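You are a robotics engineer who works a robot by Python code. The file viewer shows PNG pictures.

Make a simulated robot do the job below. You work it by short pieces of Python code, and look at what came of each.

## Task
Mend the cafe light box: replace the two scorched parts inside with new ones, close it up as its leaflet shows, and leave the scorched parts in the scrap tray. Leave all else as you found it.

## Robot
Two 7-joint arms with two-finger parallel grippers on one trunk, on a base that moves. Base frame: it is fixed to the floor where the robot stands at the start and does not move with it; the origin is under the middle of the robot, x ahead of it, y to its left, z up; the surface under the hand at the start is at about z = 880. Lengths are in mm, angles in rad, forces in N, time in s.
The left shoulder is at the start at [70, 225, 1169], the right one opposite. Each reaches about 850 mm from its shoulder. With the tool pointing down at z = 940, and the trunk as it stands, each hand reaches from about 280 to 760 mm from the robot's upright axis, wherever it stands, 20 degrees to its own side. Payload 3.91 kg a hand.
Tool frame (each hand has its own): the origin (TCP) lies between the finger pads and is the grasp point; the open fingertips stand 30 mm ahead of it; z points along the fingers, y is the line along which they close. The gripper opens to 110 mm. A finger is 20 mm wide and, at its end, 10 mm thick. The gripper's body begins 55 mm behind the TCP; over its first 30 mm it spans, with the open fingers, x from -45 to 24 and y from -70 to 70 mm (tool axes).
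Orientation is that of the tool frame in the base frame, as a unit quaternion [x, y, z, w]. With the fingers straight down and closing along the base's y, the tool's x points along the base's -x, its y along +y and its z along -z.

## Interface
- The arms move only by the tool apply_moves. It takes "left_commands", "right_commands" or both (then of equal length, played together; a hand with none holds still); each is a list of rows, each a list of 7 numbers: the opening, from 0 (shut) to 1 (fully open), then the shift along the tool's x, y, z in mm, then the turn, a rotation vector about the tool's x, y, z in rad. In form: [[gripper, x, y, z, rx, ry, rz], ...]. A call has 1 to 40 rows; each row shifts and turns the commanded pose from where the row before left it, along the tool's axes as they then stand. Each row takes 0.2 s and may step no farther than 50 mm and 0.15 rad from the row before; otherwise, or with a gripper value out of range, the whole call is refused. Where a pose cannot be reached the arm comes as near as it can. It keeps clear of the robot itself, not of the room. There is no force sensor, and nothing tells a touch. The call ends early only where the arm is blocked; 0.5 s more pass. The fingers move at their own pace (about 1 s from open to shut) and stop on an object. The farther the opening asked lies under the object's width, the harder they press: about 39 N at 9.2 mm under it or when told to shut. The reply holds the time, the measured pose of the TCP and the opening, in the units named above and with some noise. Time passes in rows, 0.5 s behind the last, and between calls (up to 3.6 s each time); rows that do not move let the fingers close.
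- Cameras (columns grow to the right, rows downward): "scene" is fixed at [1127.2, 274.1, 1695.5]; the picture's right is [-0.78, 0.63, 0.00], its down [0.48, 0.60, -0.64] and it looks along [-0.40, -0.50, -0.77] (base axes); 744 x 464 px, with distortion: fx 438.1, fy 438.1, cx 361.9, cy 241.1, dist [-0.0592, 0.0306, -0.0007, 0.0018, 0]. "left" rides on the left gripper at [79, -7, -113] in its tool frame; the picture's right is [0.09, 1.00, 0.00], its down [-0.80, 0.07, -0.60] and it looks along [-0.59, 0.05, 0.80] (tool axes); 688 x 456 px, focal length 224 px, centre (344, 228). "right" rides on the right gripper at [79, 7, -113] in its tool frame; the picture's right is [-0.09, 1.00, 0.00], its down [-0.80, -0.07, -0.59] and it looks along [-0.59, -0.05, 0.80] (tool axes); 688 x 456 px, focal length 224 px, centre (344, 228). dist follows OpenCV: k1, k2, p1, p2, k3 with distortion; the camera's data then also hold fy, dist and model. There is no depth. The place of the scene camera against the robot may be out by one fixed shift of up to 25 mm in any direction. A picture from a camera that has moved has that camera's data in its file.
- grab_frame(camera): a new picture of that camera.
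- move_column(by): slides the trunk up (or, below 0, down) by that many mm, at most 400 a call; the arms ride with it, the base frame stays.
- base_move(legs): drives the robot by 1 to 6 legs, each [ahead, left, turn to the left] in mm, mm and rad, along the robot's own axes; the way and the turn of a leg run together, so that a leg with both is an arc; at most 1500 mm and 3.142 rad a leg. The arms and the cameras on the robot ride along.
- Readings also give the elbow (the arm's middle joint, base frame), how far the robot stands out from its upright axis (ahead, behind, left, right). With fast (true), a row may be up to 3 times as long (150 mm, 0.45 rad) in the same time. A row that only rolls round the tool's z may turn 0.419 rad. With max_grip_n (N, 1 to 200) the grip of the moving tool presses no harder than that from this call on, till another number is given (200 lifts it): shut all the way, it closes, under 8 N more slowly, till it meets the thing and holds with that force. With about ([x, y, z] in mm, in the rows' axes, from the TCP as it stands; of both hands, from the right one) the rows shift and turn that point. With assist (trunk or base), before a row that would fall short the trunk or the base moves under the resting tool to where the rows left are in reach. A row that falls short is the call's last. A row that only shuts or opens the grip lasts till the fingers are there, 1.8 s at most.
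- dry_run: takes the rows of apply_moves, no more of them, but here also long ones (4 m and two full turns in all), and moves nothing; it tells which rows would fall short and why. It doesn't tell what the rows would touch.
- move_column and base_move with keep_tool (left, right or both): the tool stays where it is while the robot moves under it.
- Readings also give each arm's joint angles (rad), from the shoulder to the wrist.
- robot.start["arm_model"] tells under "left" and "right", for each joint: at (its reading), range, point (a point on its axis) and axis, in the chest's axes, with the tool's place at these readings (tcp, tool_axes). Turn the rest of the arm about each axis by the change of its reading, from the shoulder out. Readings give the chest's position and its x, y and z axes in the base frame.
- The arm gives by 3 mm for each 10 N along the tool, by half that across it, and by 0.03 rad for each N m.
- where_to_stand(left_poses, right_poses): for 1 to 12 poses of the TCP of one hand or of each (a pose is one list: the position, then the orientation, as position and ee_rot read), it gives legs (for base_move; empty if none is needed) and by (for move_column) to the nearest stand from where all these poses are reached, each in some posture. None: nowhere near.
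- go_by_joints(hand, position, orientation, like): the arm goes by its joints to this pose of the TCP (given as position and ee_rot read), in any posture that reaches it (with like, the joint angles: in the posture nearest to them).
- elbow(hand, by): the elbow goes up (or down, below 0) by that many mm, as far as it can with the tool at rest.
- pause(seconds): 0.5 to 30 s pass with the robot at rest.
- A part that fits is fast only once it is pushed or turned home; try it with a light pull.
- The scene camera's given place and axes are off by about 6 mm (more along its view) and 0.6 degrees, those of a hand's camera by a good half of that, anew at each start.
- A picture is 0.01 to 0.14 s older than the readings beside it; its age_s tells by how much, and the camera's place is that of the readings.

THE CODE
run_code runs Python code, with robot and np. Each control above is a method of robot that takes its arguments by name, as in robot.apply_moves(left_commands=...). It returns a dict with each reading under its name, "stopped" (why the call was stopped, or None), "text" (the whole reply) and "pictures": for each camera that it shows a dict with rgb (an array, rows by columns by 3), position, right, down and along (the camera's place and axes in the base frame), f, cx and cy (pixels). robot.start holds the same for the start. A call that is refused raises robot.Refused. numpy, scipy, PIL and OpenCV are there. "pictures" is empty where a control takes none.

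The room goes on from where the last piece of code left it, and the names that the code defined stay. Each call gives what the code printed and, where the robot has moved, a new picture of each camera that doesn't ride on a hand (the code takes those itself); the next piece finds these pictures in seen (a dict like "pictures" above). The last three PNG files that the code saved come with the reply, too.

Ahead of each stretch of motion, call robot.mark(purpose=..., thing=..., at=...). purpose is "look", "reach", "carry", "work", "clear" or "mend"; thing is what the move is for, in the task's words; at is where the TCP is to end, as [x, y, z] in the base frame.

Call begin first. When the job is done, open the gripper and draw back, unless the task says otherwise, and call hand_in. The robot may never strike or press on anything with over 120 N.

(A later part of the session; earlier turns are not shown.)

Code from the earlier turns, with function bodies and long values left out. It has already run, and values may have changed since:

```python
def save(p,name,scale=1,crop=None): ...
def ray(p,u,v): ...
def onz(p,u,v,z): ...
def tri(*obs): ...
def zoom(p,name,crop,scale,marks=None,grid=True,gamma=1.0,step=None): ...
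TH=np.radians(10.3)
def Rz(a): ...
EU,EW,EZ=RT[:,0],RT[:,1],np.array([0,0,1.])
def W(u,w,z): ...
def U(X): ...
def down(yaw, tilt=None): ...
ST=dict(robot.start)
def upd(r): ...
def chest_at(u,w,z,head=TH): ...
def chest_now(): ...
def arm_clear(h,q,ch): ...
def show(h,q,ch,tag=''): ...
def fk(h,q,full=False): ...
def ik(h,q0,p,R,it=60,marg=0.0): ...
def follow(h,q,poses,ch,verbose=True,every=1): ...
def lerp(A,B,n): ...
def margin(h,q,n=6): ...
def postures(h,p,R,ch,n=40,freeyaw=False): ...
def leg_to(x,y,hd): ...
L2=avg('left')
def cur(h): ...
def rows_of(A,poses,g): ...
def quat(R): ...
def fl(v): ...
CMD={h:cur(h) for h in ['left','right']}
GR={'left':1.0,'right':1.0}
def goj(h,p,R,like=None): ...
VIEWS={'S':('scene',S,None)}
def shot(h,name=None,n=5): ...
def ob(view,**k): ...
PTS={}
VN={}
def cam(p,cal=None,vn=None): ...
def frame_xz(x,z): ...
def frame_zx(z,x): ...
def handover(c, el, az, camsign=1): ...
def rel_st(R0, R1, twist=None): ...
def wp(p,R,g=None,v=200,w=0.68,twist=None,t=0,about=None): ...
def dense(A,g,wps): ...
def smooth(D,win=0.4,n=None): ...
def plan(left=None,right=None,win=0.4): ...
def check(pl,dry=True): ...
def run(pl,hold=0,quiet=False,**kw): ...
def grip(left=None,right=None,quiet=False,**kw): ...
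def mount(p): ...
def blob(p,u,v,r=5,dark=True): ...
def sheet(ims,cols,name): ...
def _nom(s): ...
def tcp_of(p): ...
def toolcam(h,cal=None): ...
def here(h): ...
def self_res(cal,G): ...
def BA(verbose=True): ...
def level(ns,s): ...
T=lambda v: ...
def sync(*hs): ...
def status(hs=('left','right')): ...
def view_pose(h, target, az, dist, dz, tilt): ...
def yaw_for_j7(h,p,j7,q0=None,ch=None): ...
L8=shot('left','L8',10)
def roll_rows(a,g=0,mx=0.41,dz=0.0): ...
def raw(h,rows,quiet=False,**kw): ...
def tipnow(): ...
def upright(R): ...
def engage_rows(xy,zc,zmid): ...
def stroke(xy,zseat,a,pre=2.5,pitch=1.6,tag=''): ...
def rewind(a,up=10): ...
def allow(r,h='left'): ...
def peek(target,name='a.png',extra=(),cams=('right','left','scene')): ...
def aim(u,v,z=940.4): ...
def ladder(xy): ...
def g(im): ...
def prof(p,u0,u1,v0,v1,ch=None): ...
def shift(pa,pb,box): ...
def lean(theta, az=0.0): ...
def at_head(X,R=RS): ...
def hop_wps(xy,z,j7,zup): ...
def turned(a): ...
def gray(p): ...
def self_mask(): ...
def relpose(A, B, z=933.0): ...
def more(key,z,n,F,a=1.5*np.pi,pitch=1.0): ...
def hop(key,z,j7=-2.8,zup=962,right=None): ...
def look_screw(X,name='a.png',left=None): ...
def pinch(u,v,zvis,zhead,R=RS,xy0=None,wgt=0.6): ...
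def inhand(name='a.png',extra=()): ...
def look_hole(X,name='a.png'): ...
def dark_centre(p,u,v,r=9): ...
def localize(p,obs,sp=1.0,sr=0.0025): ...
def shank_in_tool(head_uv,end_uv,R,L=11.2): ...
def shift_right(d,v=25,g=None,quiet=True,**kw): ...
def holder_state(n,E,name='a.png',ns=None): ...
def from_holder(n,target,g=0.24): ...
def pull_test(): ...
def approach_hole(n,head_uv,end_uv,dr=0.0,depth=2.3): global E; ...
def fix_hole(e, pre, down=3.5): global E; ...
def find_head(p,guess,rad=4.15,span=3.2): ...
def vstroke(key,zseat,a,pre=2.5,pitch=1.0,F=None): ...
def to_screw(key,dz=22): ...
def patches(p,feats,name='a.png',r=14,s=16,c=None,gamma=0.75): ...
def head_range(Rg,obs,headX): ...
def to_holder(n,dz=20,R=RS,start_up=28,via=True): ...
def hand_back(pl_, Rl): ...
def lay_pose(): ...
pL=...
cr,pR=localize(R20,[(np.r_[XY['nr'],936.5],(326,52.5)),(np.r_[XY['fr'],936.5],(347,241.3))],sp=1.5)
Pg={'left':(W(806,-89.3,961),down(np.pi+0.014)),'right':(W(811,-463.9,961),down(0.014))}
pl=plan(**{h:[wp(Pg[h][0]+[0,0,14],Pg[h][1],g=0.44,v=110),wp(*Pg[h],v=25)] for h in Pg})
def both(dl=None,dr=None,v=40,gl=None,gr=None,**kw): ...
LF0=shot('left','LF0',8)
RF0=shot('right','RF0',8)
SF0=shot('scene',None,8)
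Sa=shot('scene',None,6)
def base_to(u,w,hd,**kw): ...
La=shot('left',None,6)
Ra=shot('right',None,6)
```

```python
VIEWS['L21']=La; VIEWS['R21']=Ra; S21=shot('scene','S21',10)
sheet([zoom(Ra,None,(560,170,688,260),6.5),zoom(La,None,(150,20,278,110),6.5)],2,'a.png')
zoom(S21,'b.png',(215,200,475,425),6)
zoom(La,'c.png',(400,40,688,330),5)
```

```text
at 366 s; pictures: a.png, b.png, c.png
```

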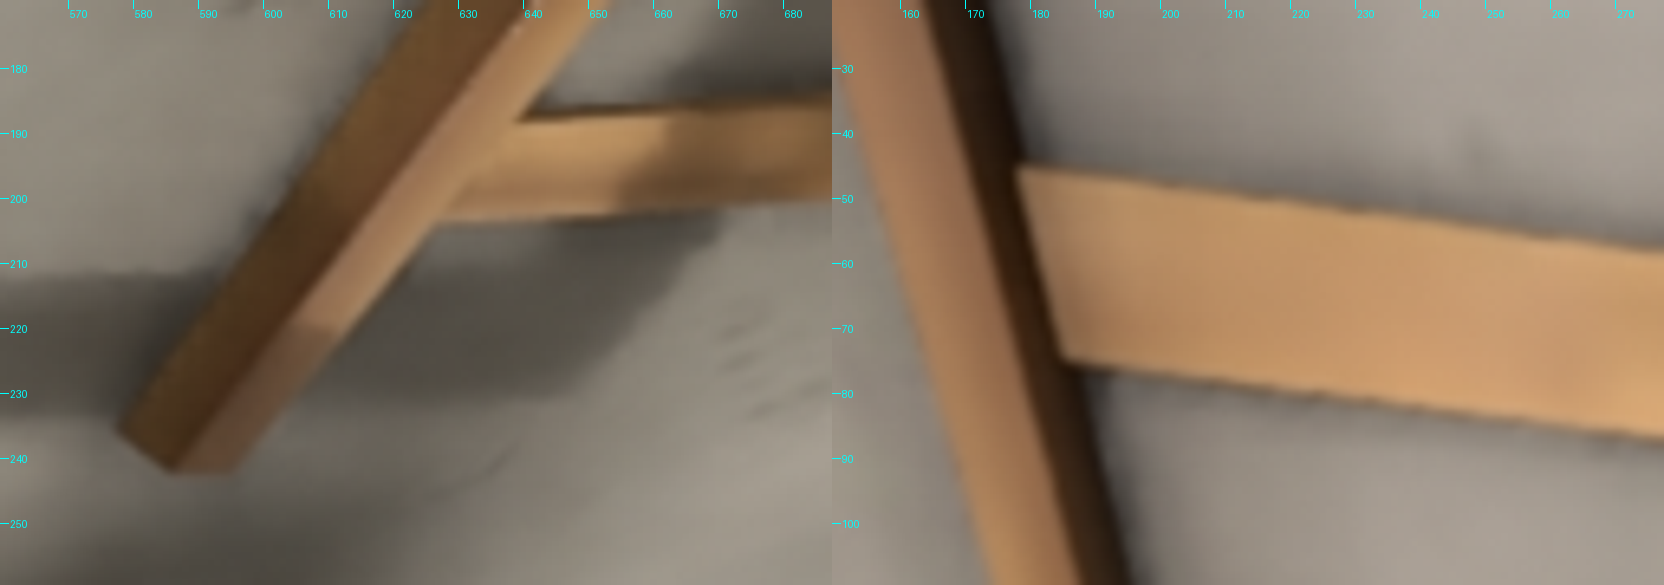

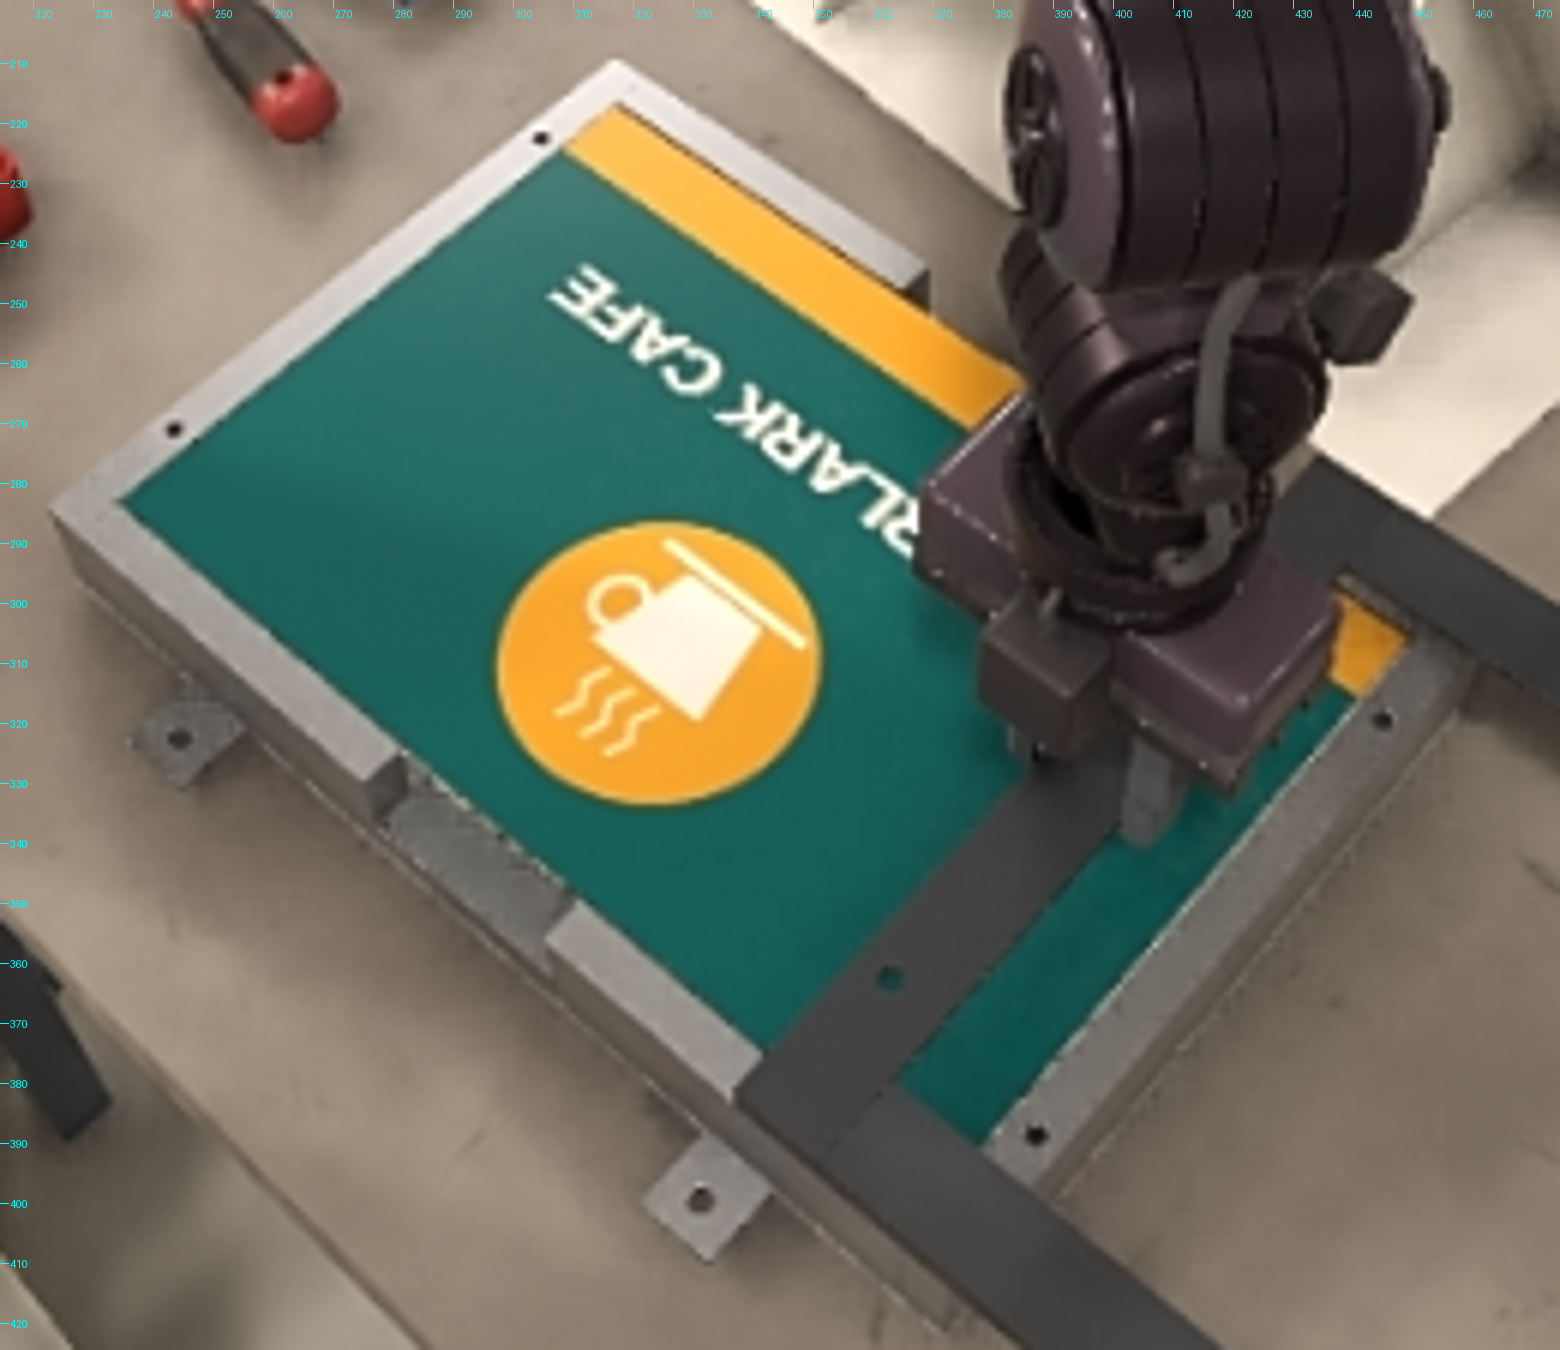

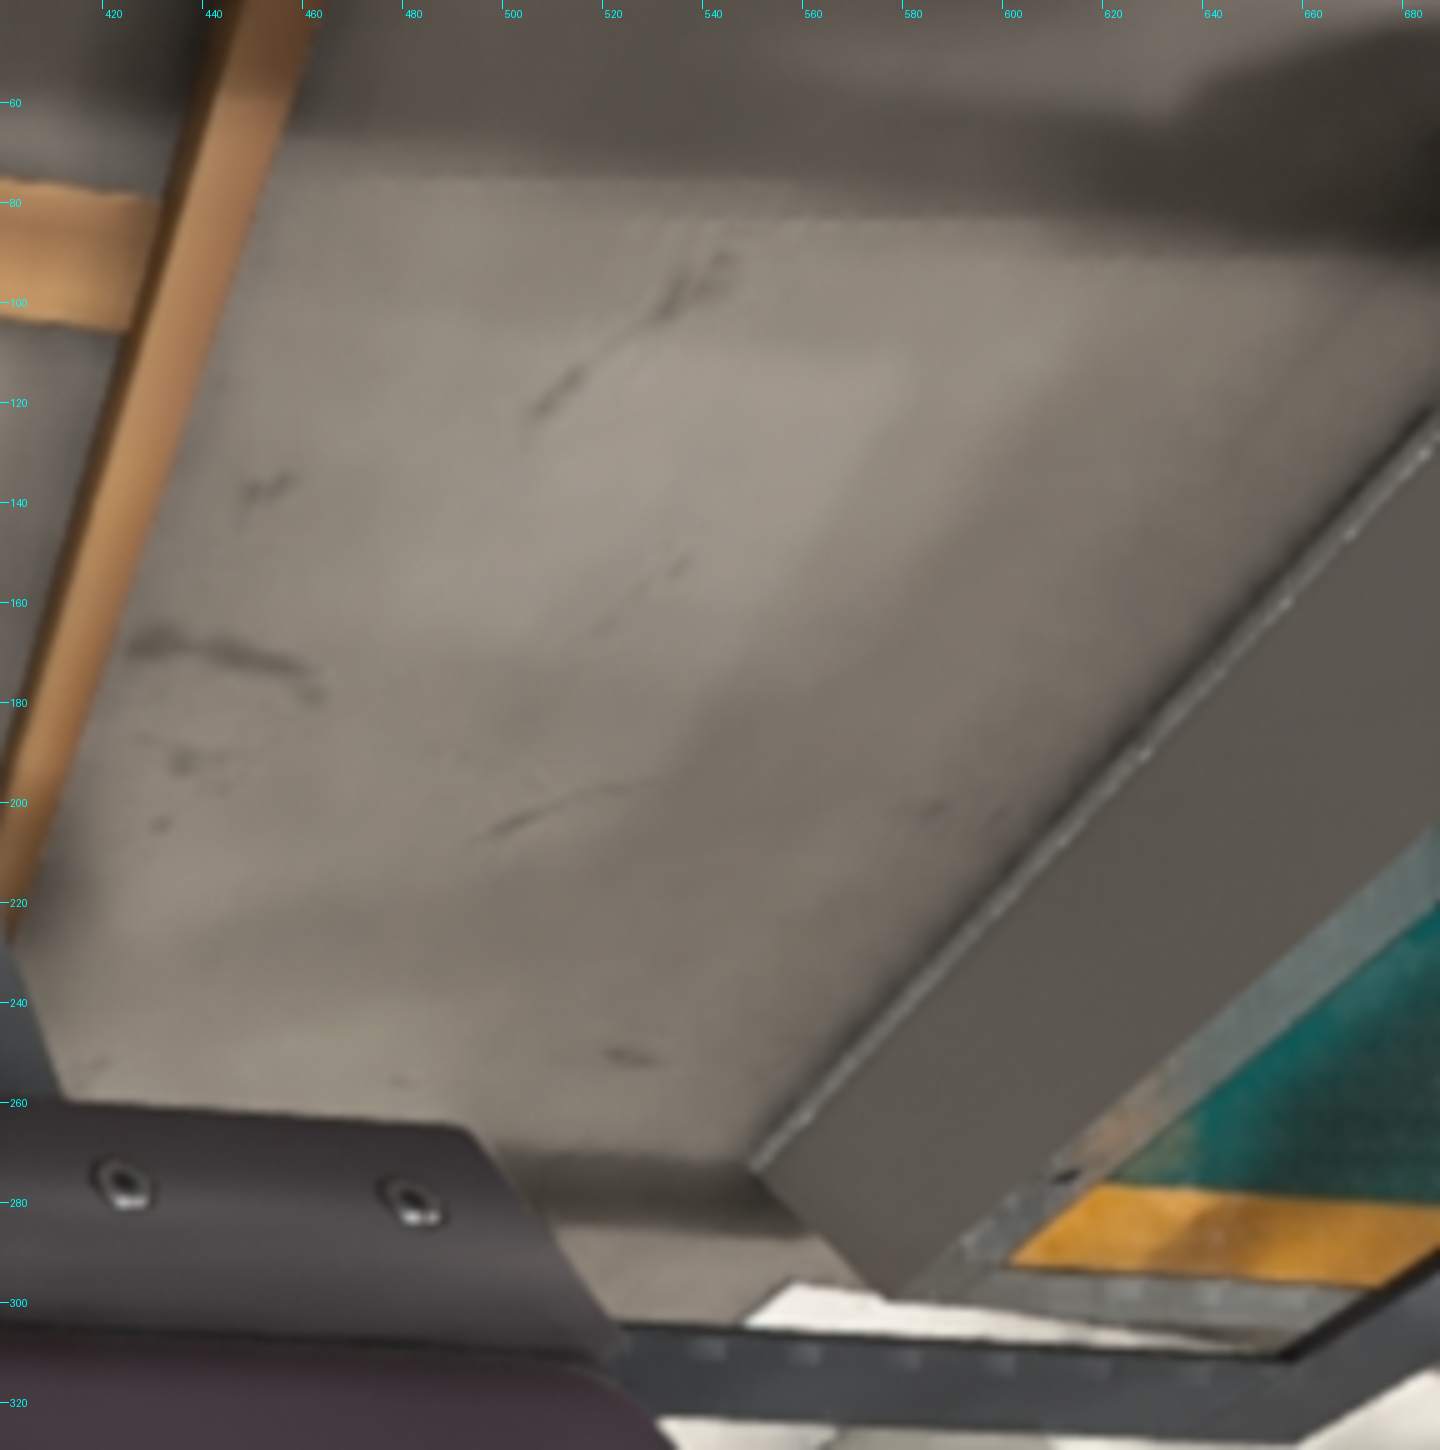

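```python
cr=cam(Ra); cl=cam(La); cS=cam(S21)
b=onz(cr,577.3,235.5,881); o,d=ray(cr,586,242); t=((b-o)[:2]@d[:2])/(d[:2]@d[:2]); top=o+d*t; print('rail foot',U(b),'top',U(top),U(onz(cr,595.5,242,top[2])))
print('tri',U(tri((cr,591,242),(cam(L8),620.5,257.5),(cam(L2,None,VN['L2']),626,118))[0]))
zt=top[2]
print('L rail top',[U(onz(cl,*uv,zt)) for uv in [(164,20),(187.5,110),(174,110)]],'R rail',[U(onz(cl,*uv,zt)) for uv in [(447,40),(464,40),(405,180),(415,180)]])
for n,uv in dict(hnr=(304.6,222.5),hfr=(243.5,271),hfl=(387,388.6),hnl=(444.8,319.5),tnr=(317,209),tfr=(222.5,284.5),shnr=(317,216.5),shfr=(234.3,282.7),nb1=(274.8,330),nb1i=(281.3,324.7),nb2=(305,355.7),nb2i=(311,349.5),nf1=(369.3,244.2),nf1i=(364,248.5)).items(): print(n,U(onz(cS,*uv,932)))
b=onz(cS,274.8,330,932); o,d=ray(cS,278,337); t=((b-o)[:2]@d[:2])/(d[:2]@d[:2]); print('notch floor',U(o+d*t))
```

```text
rail foot [931.1 160.7 881. ] top [931.2 160.7 894. ] [932.1 172.6 894. ]
tri [928.7 162.8 896.1]
L rail top [array([894.4, 379.1, 894. ]), array([836.7, 380.2, 894. ]), array([835.5, 391.7, 894. ])] R rail [array([904.4, 174.6, 894. ]), array([905.7, 162. , 894. ]), array([792.5, 176.4, 894. ]), array([793.6, 166.1, 894. ])]
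hnr [ 720.7 -470.6  932. ]
hfr [ 899.8 -468.9  932. ]
hfl [895. -87. 932.]
hnl [716.4 -89.  932. ]
tnr [ 672.  -479.3  932. ]
tfr [ 950.2 -474.7  932. ]
shnr [ 688.8 -462.5  932. ]
shfr [ 931.2 -460.1  932. ]
nb1 [ 947.9 -317.3  932. ]
nb1i [ 932.1 -316.4  932. ]
nb2 [ 946.3 -237.2  932. ]
nb2i [ 930.4 -237.7  932. ]
nf1 [ 671.2 -319.   932. ]
nf1i [ 687.9 -319.8  932. ]
notch floor [ 946.3 -316.5  902. ]
at 366 s; pictures: none, as the robot has not moved
```

```python
pl_,Rl=here('left'); dmove=W(762,388,0)-pl_; dmove[2]=0
wps={h:[wp(CMD[h][0]+dmove*0.55,CMD[h][1],v=130),wp(CMD[h][0]+dmove+[0,0,-25],CMD[h][1],v=110),wp(CMD[h][0]+dmove+[0,0,-55],CMD[h][1],v=60),wp(CMD[h][0]+dmove+[0,0,-64],CMD[h][1],v=18)] for h in CMD}
pl=plan(**wps); check(pl); run(pl)
La=shot('left',None,6); Ra=shot('right',None,6)
sheet([zoom(x,None,(0,0,688,330),1.25,grid=False,gamma=0.8) for x in (La,Ra)],2,'b.png')
```

```text
left n=14 err [0. 0.] minclear [393.4 355.5]  1.87  0.92 -2.41  1.82 -0.95  0.03 -0.72 elbow [ 587.  546. 1363.] clear arm 450 hand 474
right n=14 err [0. 0.] minclear [109.3 111.5]  1.57  0.39 -1.98  1.67 -1.16 -0.05  2.83 elbow [ 680. -231. 1312.] clear arm 109 hand 157
every row is in reach
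left at [760.9 389.5 932. ] off [-1.6 -2.3 -0. ] rot [-0.3 -4.7 -1.6] read [ 1.4 -0.3  0.2] gap 31.6 q 1.66 1.01 -2.11 1.79 -1.10 -0.06 -0.80 clear [450. 473.]
right at [767.9  14.5 931.4] off [ 0.9 -1.7 -1.6] rot [ 2.9  1.1 -0.3] read [-0.4 -3.3 -2. ] gap 31.6 q 1.56 0.38 -1.99 1.66 -1.15 -0.05 2.82 clear [111. 157.]
at 369 s; pictures: scene, b.png
```

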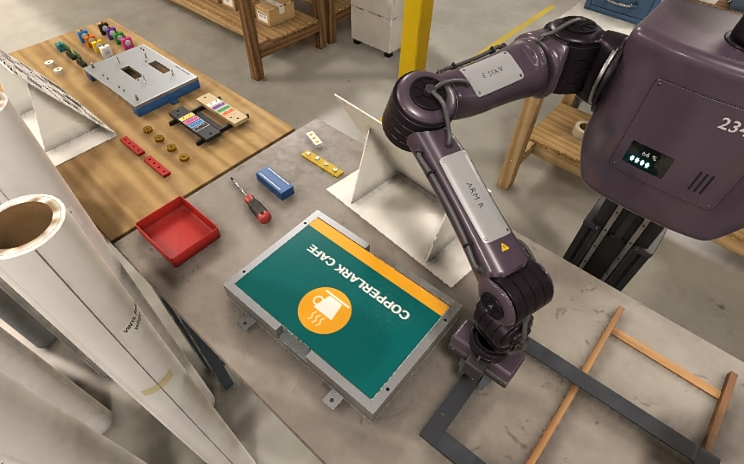

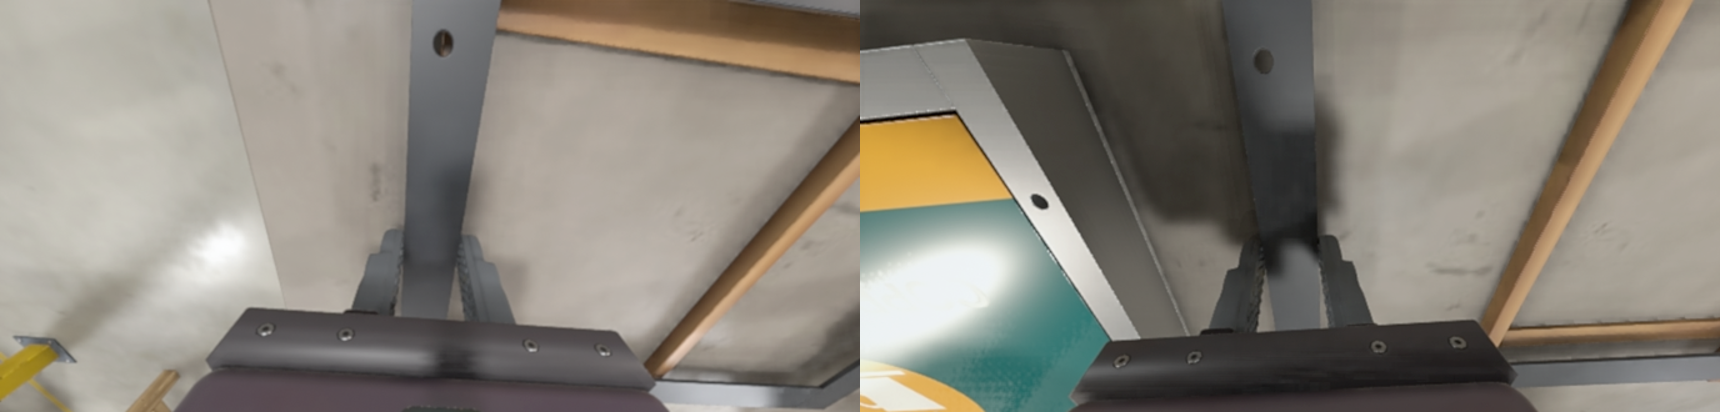

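```python
wps={h:[wp(CMD[h][0]+[0,0,-2],CMD[h][1],v=10),wp(CMD[h][0]+[0,0,-2],CMD[h][1],g=0.46,t=0.8),wp(CMD[h][0]+[0,0,40],CMD[h][1],v=90)] for h in CMD}
FRAME_REST={h:(here(h)[0]+[0,0,-1],CMD[h][1]) for h in CMD}
robot.mark(purpose='clear',thing='frame',at=fl(CMD['left'][0]+[0,0,40]))
run(plan(win=0.3,**wps))
LFR=shot('left','LFR',8); RFR=shot('right','RFR',8)
BY=0.011; RB=Rz(TH+BY); BC=W(809.5,-277.8,0)
def Bx(a,b,z): return BC+RB@np.array([a,b,z],float)
def cradle(h,edge,zc,theta=np.radians(15),g=90,reach=9,centre=None,Rb=None):
    # the outer pad touches the line (edge, zc), reach mm from the fingertip
    Rb=RB if Rb is None else Rb; centre=BC if centre is None else centre; s=1 if h=='left' else -1
    out=s*Rb[:,0]; z=-np.sin(theta)*out-np.cos(theta)*EZ; x=s*Rb[:,1]; R=frame_zx(z,x)
    n=np.cos(theta)*out-np.sin(theta)*EZ
    return centre+out*edge+[0,0,zc]-n*g/2-z*(30-reach),R
for (u0,w0,hd) in [(305,-370,-5),(317,-350,10),(315,-340,2),(315,-400,10)]:
    ch=chest_at(u0,w0,1318.5,np.radians(hd)); print('stand',u0,w0,hd)
    for h in ['left','right']:
        P_=cradle(h,125,925.5); ps=[q for q in postures(h,*P_,ch,30) if q[2]<0 and q[0]>0.8]
        if ps: q=max(ps,key=lambda q:margin(h,q)); show(h,q,ch,f'{h} m%.2f'%margin(h,q))
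        else: print(h,'none')
print(U(cradle('left',125,925.5)[0]),U(cradle('right',125,925.5)[0]))
sheet([zoom(x,None,(0,0,688,330),1.25,grid=False,gamma=0.8) for x in (LFR,RFR)],2,'b.png')
```

```text
left at [762.6 388.2 972.2] off [ 0.1 -3.6  0.1] rot [-1.  -5.5 -2.6] read [ 1.7 -0.6  0. ] gap 50.5 q 1.73 1.04 -2.06 1.84 -1.20 -0.02 -0.78 clear [450. 467.]
right at [766.6  11.7 970.4] off [-0.5 -4.4 -2.6] rot [-0.1  2.6  1. ] read [ 0.6 -1.6 -2.8] gap 50.9 q 1.62 0.41 -1.93 1.72 -1.23 -0.01 2.85 clear [122. 145.]
stand 305 -370 -5
left m0.19  1.64  0.47 -2.16  1.07 -1.28  0.52  0.87 elbow [ 736. -133. 1328.] clear arm 117 hand 239
right m0.05  1.27 -0.35 -1.65  1.23 -1.42 -0.52  1.27 elbow [ 605. -561. 1238.] clear arm 51 hand 72
stand 317 -350 10
left m0.12  1.61 -0.12 -2.45  0.69 -1.16  0.89  0.88 elbow [ 692. -179. 1316.] clear arm 111 hand 239
right m0.01  1.35  0.01 -1.69  1.61 -1.46 -0.49  1.59 elbow [ 686. -562. 1251.] clear arm 62 hand 72
stand 315 -340 2
left m0.27  1.65  0.16 -2.28  0.92 -1.20  0.68  0.93 elbow [ 724. -142. 1330.] clear arm 118 hand 239
right m0.22  1.57 -0.18 -1.91  1.56 -1.23 -0.26  1.58 elbow [ 658. -548. 1312.] clear arm 62 hand 72
stand 315 -400 10
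left m0.00  1.50 -0.01 -2.12  0.52 -1.47  0.58  0.52 elbow [ 692. -201. 1288.] clear arm 94 hand 239
right m0.14  1.66 -0.26 -2.01  1.50 -1.16 -0.14  1.75 elbow [ 677. -536. 1336.] clear arm 60 hand 72
[ 896.5 -276.8  957.4] [ 722.5 -278.8  957.4]
at 372 s; pictures: scene, b.png
```

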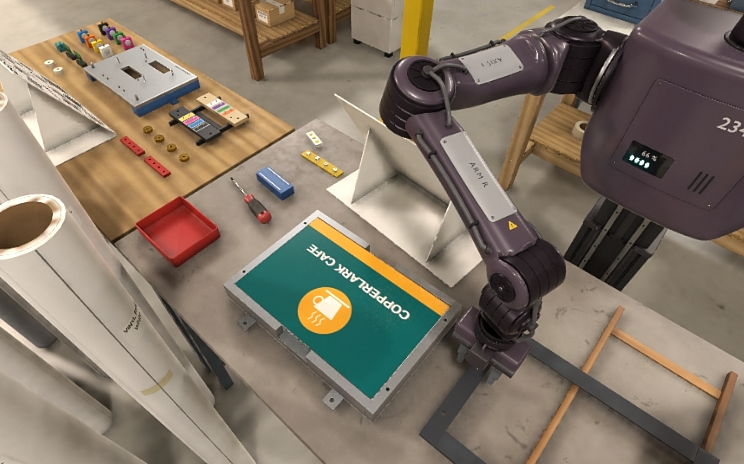

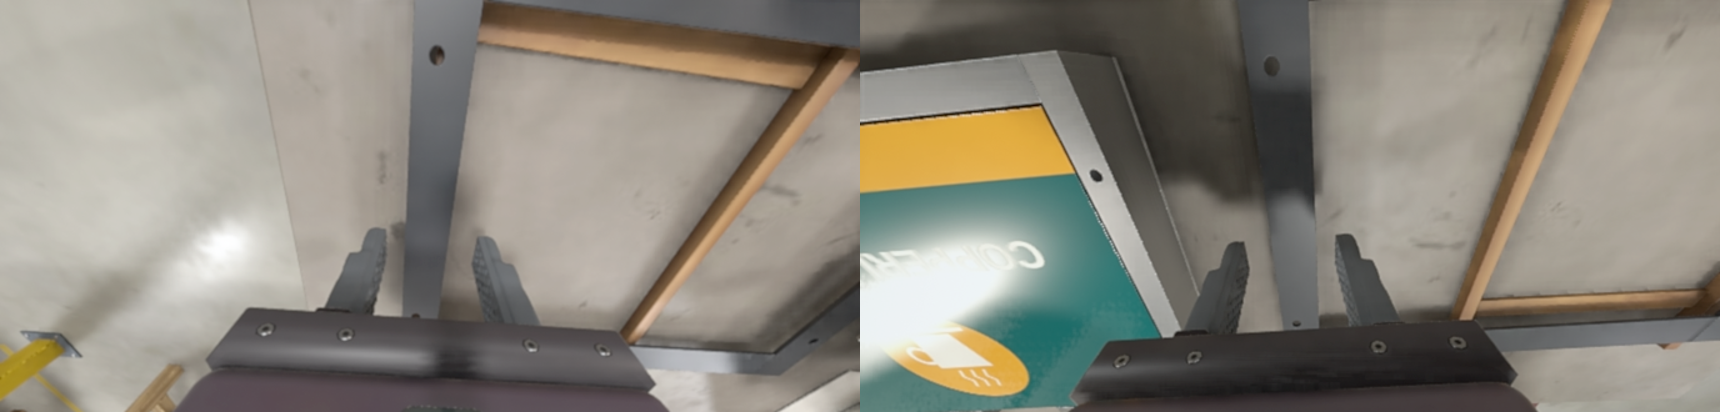

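```python
import inspect
status()
print(list(PTS.keys()))
print(list(VIEWS.keys()) if isinstance(VIEWS,dict) else len(VIEWS))
```

```text
left at [762.6 388.2 972.2] off [ 0.1 -3.6  0.1] rot [-1.  -5.5 -2.6] read [ 1.7 -0.6  0. ] gap 50.5 q 1.73 1.04 -2.06 1.84 -1.20 -0.02 -0.78 clear [450. 467.]
right at [766.6  11.7 970.4] off [-0.5 -4.4 -2.6] rot [-0.1  2.6  1. ] read [ 0.6 -1.6 -2.8] gap 50.9 q 1.62 0.41 -1.93 1.72 -1.23 -0.01 2.85 clear [122. 145.]
['cfl', 'cfr', 'cnl', 'cnr', 'dfl', 'dfr', 'dnl', 'dnr', 'hole', 'l1', 'l2', 'l3', 'sfl', 'sfr', 'snl', 'snr', 'stL', 'stR', 'tip', 'y1', 'y2', 'y3', 'y4', 'tip8']
['S', 'L0', 'R0', 'L1', 'R1', 'L2', 'R2', 'R3', 'R4', 'L5', 'R5', 'S5', 'L5b', 'R5b', 'L6', 'S6', 'R6', 'L7', 'L8', 'R8', 'S8', 'R9', 'R10', 'R11', 'L11', 'R12', 'R13', 'R14', 'R15', 'L20', 'R20', 'LF0', 'RF0', 'L21', 'R21', 'S21', 'LFR', 'RFR']
at 372 s; pictures: none, as the robot has not moved
```

```python
S=shot('scene','S22')
save(S,'a.png',2)
```

```text
at 372 s; pictures: a.png
```

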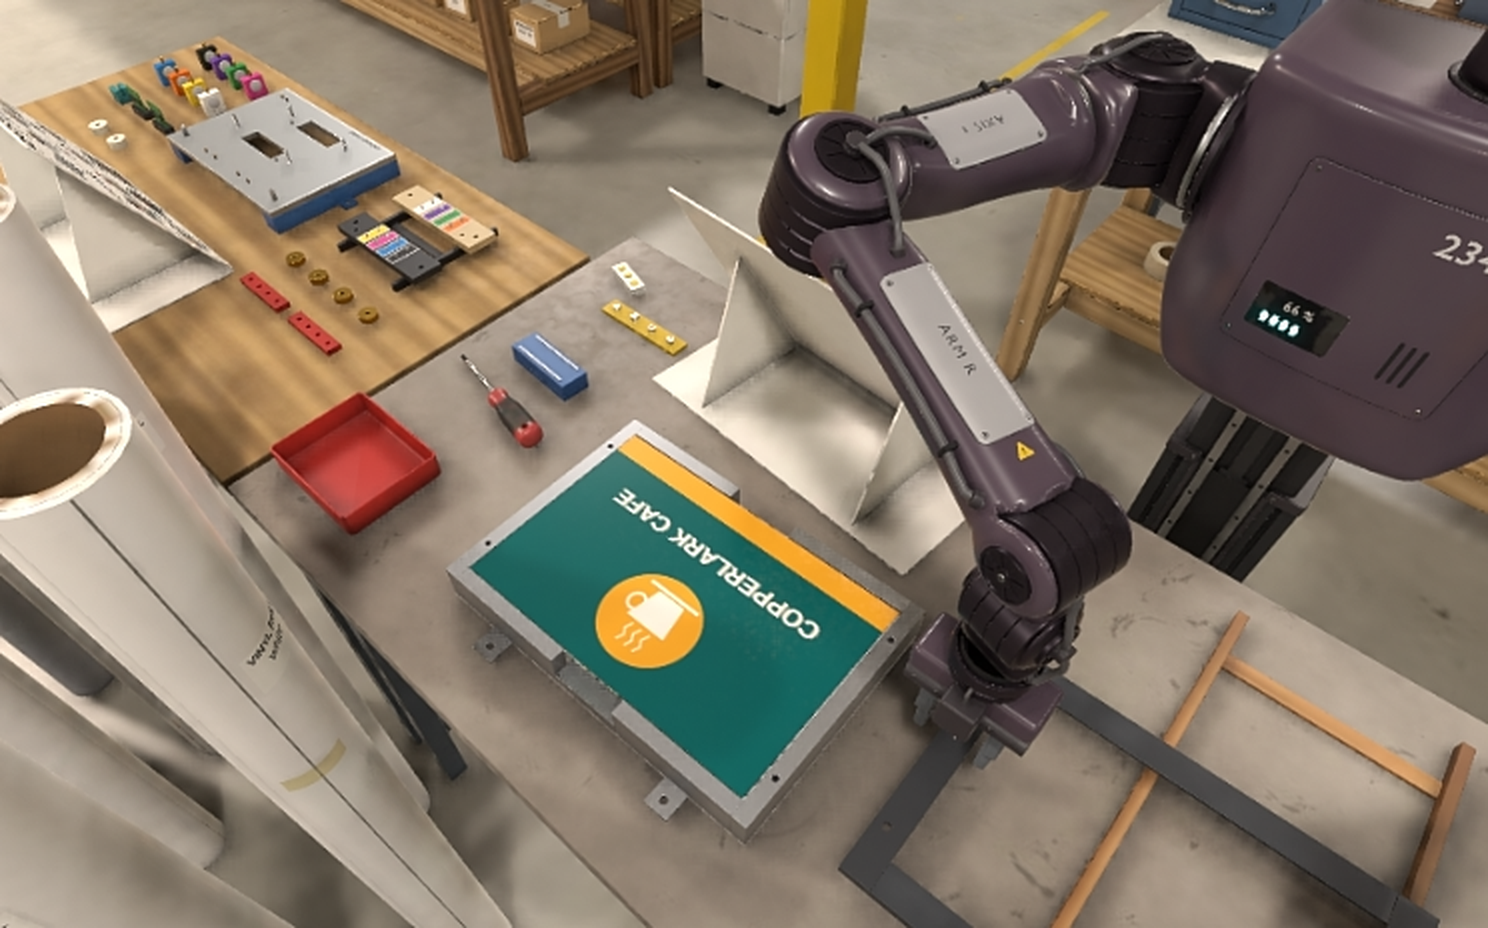

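```python
zoom(S,'a.png',(210,200,480,430),6,gamma=0.8)
save(VIEWS['L21'],'b.png',2); save(VIEWS['R21'],'c.png',2)
for k in ['L21','R21','LF0','RF0','LFR','RFR']:
    print(k,U(VIEWS[k]['position']))
```

```text
L21 [ 882.8  248.9 1107.9]
R21 [ 731.1 -127.9 1106.3]
LF0 [ 882.9  -79.1 1073.1]
RF0 [ 732.5 -458.8 1075.9]
LFR [ 840.9  396.2 1085.6]
RFR [ 687.8   17.7 1083.6]
at 372 s; pictures: a.png, b.png, c.png
```

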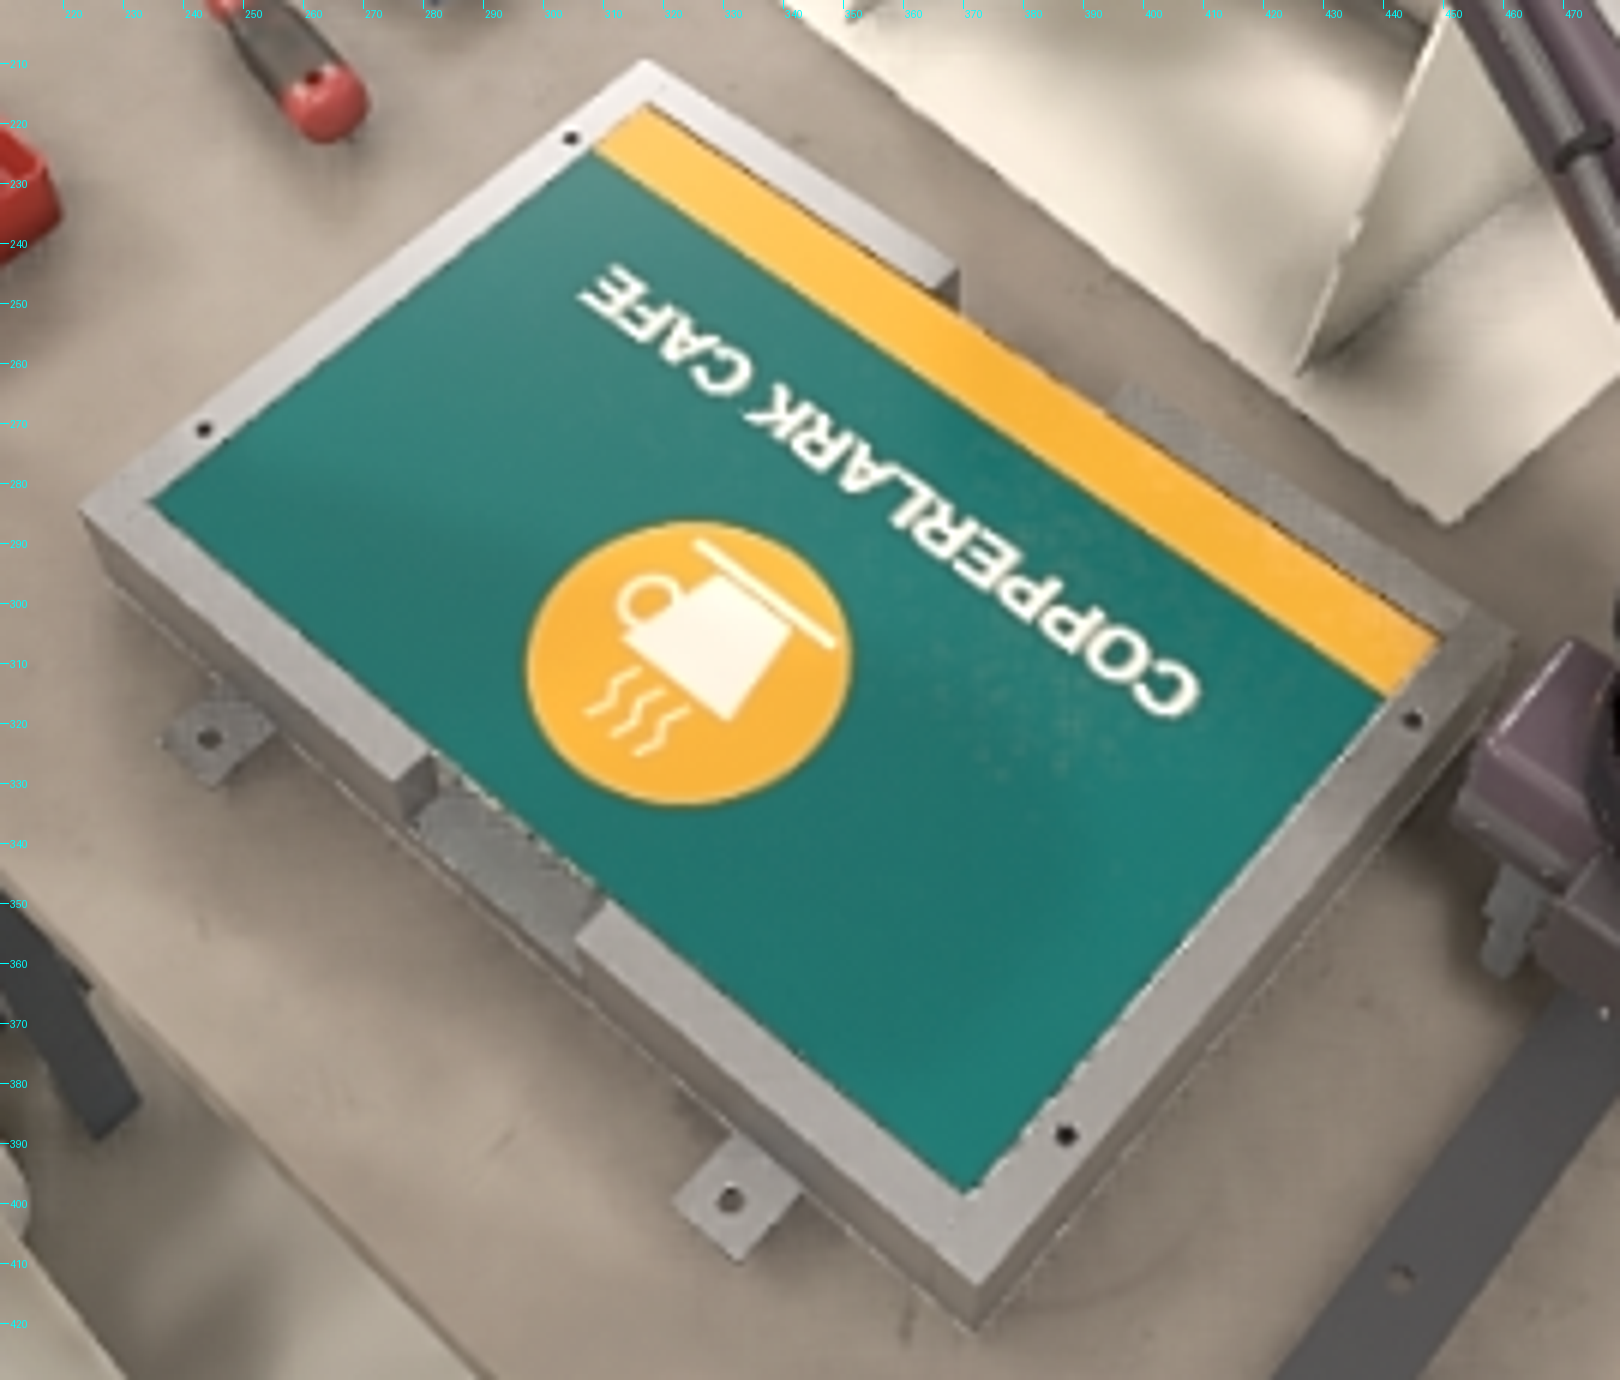

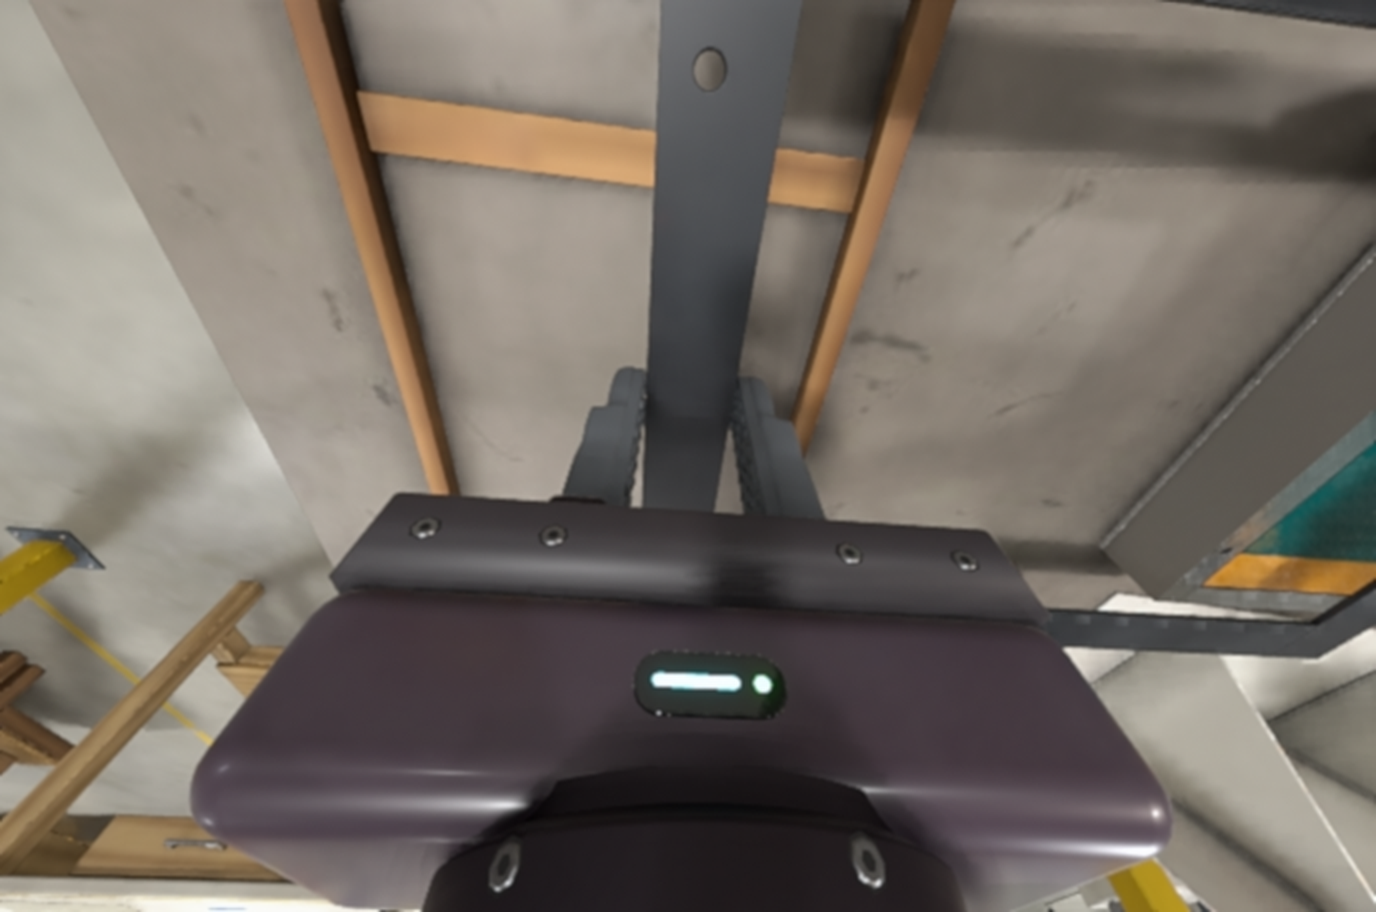

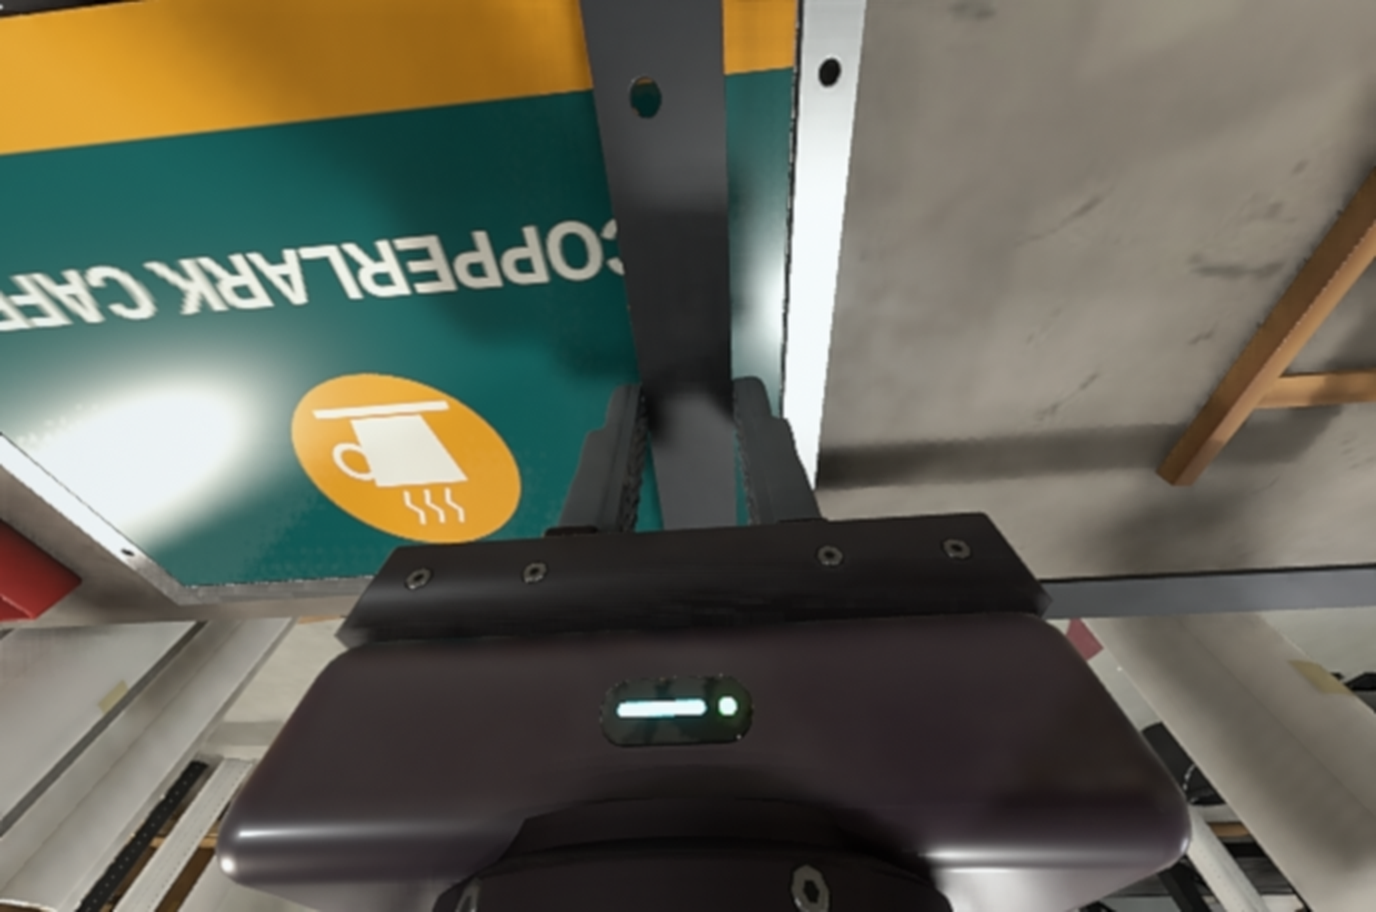

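```python
print(ST['robot x, y, heading'], U(chest_now()[0]), U(np.r_[ST['robot x, y, heading'][:2],0]))
ch0=chest_now(); zc=ch0[0][2]
b0=np.r_[ST['robot x, y, heading'][:2],0]; h0=np.arctan2(ch0[1][1,0],ch0[1][0,0])
def chest_for(u,w,hd,dz=0):
    c=chest_now(); b=np.r_[ST['robot x, y, heading'][:2],0]; h=np.arctan2(c[1][1,0],c[1][0,0]); D=Rz(hd-h)
    return W(u,w,dz)+D@(c[0]-b),D@c[1]
def carry_pose(P,cA,cB):
    D=cB[1]@cA[1].T; return cB[0]+D@(P[0]-cA[0]),D@P[1]
HD=np.radians(2)
ch1=chest_for(315,-340,HD)
PRE={h:cradle(h,130,925.5+60) for h in ('left','right')}
PRE0={h:carry_pose(PRE[h],ch1,ch0) for h in PRE}
for h in PRE: print(h,U(PRE[h][0]),U(PRE0[h][0]))
pl=plan(left=[wp(CMD['left'][0]+[0,0,35],CMD['left'][1],v=150),wp(*PRE0['left'],g=90/110,v=180)],right=[wp(CMD['right'][0]+[0,0,35],CMD['right'][1],v=150),wp(*PRE0['right'],g=90/110,v=180)],win=0.5)
check(pl)
Q={}
for h in PRE:
    q,mc,me=follow(h,ST[h+'_joint angles'],pl[h][0],ch0,False); Q[h]=q
    out=[]
    for t in np.linspace(0,1,12):
        c=chest_for(315,87+(-340-87)*t,h0+(HD-h0)*t); out.append(np.round(arm_clear(h,q,c)))
    print(h,np.array(out).T)
    follow(h,q,lerp(PRE[h],cradle(h,122,925.5),3),ch1)
# distance between both tools along the way
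print([round(np.linalg.norm(a[0]-b[0])) for a,b in zip(pl['left'][0],pl['right'][0])])
```

```text
[294.3, 142.2, 0.175] [ 329.4   89.4 1323.3] [315.   87.3   0. ]
left [ 901.5 -276.8 1017.4] [ 886.8  232.1 1017.4]
right [ 717.5 -278.8 1017.4] [ 705.   204.3 1017.4]
left n=17 err [0.1 0. ] minclear [438.4 406.1]  1.67  0.19 -2.04  0.88 -1.47  0.55  0.79 elbow [ 693.  355. 1342.] clear arm 438 hand 406
right n=17 err [0. 0.] minclear [124.7 141.1]  1.85 -0.19 -1.95  1.71 -1.15 -0.05  1.74 elbow [ 676.  -61. 1396.] clear arm 159 hand 230
every row is in reach
left [[438. 400. 362. 325. 289. 255. 222. 192. 166. 145. 131. 126.]
 [406. 374. 344. 318. 297. 282. 273. 271. 261. 255. 255. 261.]]
0 err 0 0.00  1.63  0.20 -2.05  0.88 -1.43  0.53  0.80 elbow [ 728. -128. 1331.] clear arm 121 hand 253
1 err 0 0.00  1.59  0.19 -2.05  0.87 -1.40  0.51  0.81 elbow [ 728. -129. 1321.] clear arm 116 hand 245
2 err 0 0.00  1.56  0.19 -2.06  0.86 -1.37  0.50  0.82 elbow [ 727. -130. 1309.] clear arm 110 hand 237
right [[159. 158. 157. 157. 133.  99.  71.  54.  54.  60.  64.  69.]
 [230. 191. 153. 119.  94.  81.  51.  43.  42.  45.  49.  54.]]
0 err 0 0.00  1.81 -0.21 -2.00  1.68 -1.11 -0.07  1.72 elbow [ 654. -533. 1384.] clear arm 65 hand 67
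1 err 0 0.00  1.77 -0.22 -2.04  1.64 -1.08 -0.10  1.71 elbow [ 656. -529. 1373.] clear arm 63 hand 78
2 err 0 0.00  1.73 -0.24 -2.08  1.61 -1.05 -0.12  1.69 elbow [ 657. -524. 1360.] clear arm 63 hand 75
[376, 372, 359, 336, 311, 287, 264, 242, 223, 205, 191, 181, 175, 174, 177, 182, 184]
at 372 s; pictures: scene
```

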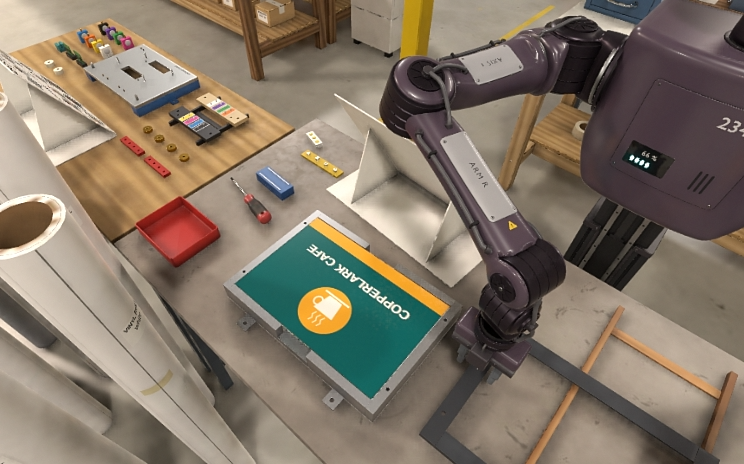

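```python
PRE={'left':cradle('left',134,925.5+60),'right':cradle('right',114,925.5+60)}
PRE0={h:carry_pose(PRE[h],ch1,ch0) for h in PRE}
pl=plan(left=[wp(CMD['left'][0]+[0,0,35],CMD['left'][1],v=150),wp(*PRE0['left'],g=90/110,v=180)],right=[wp(CMD['right'][0]+[0,0,35],CMD['right'][1],v=150),wp(*PRE0['right'],g=90/110,v=180)],win=0.5)
# nearest approach of the two gripper bodies
def body_pts(p,R):
    g=np.array([[x,y,z] for x in (-45,-10,24) for y in np.linspace(-72,72,9) for z in (-55,-85,-115)]+[[x,y,z] for x in (60,100) for y in (-25,25) for z in (-100,-130)]+[[0,y,z] for y in (-55,55) for z in (30,0,-30)])
    return p+g@R.T
from scipy.spatial.distance import cdist
print([round(cdist(body_pts(*a),body_pts(*b)).min()) for a,b in zip(pl['left'][0],pl['right'][0])])
```

```text
[232, 229, 214, 181, 145, 120, 113, 124, 128, 122, 105, 78, 43, 25, 50, 49, 50]
at 372 s; pictures: none, as the robot has not moved
```

```python
def mid(h,dw): return PRE0[h][0]+dw*EW,PRE0[h][1]
pl=plan(left=[wp(CMD['left'][0]+[0,0,30],CMD['left'][1],v=150),wp(*mid('left',55),g=90/110,v=180),wp(*PRE0['left'],v=150)],right=[wp(CMD['right'][0]+[0,0,30],CMD['right'][1],v=150),wp(*mid('right',-55),g=90/110,v=180),wp(*PRE0['right'],v=150)],win=0.6)
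dd=[round(cdist(body_pts(*a),body_pts(*b)).min()) for a,b in zip(pl['left'][0],pl['right'][0])]; print(dd)
check(pl)
if min(dd)>=45:
    robot.mark(purpose='reach',thing='face and diffuser',at=fl(cradle('right',125,925.5)[0]))
    run(pl)
    base_to(315,-340,HD)
    L=shot('left','L23'); R=shot('right','R23'); save(L,'b.png',2); save(R,'c.png',2)
```

```text
[232, 229, 217, 193, 165, 148, 144, 155, 169, 173, 166, 150, 124, 92, 71, 68, 68, 53, 50]
left n=19 err [0. 0.] minclear [436.3 409.1]  1.67  0.18 -2.06  0.85 -1.47  0.57  0.77 elbow [ 694.  349. 1342.] clear arm 436 hand 409
right n=19 err [0.1 0. ] minclear [124.5 134.9]  1.83 -0.19 -1.95  1.65 -1.15 -0.04  1.68 elbow [ 678.  -62. 1391.] clear arm 157 hand 239
every row is in reach
left at [ 890.3  229.2 1014.9] off [-0.5 -3.5 -2.6] rot [ 2.2  0.6 -2.5] read [0.5 0.5 2.5] gap 89.6 q 1.77 0.15 -2.25 0.94 -1.32 0.73 0.89 clear [436. 408.]
right at [ 720.7  203.3 1015.7] off [-0.1 -3.5 -1.7] rot [ 1.   1.4 -3.2] read [ 1.  -1.2 -1.7] gap 89.7 q 1.85 -0.17 -1.96 1.67 -1.14 -0.03 1.69 clear [152. 236.]
base at [ 322.  -341.9    0. ] 0.032
left at [ 904.8 -286.1 1015.2] off [-0.2 -2.8 -3. ] rot [ 1.  -1.2 -2.5] read [0.4 1.5 0.9] gap 89.6 q 1.76 0.15 -2.25 0.94 -1.32 0.74 0.89 clear [131. 269.]
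right at [ 733.2 -288.3 1015.8] off [ 0.2 -3.8 -2.3] rot [ 1.4 -0.2 -3.3] read [ 0.9 -0.7 -1.8] gap 89.7 q 1.85 -0.17 -1.96 1.67 -1.14 -0.03 1.69 clear [85. 71.]
at 380 s; pictures: scene, b.png, c.png
```

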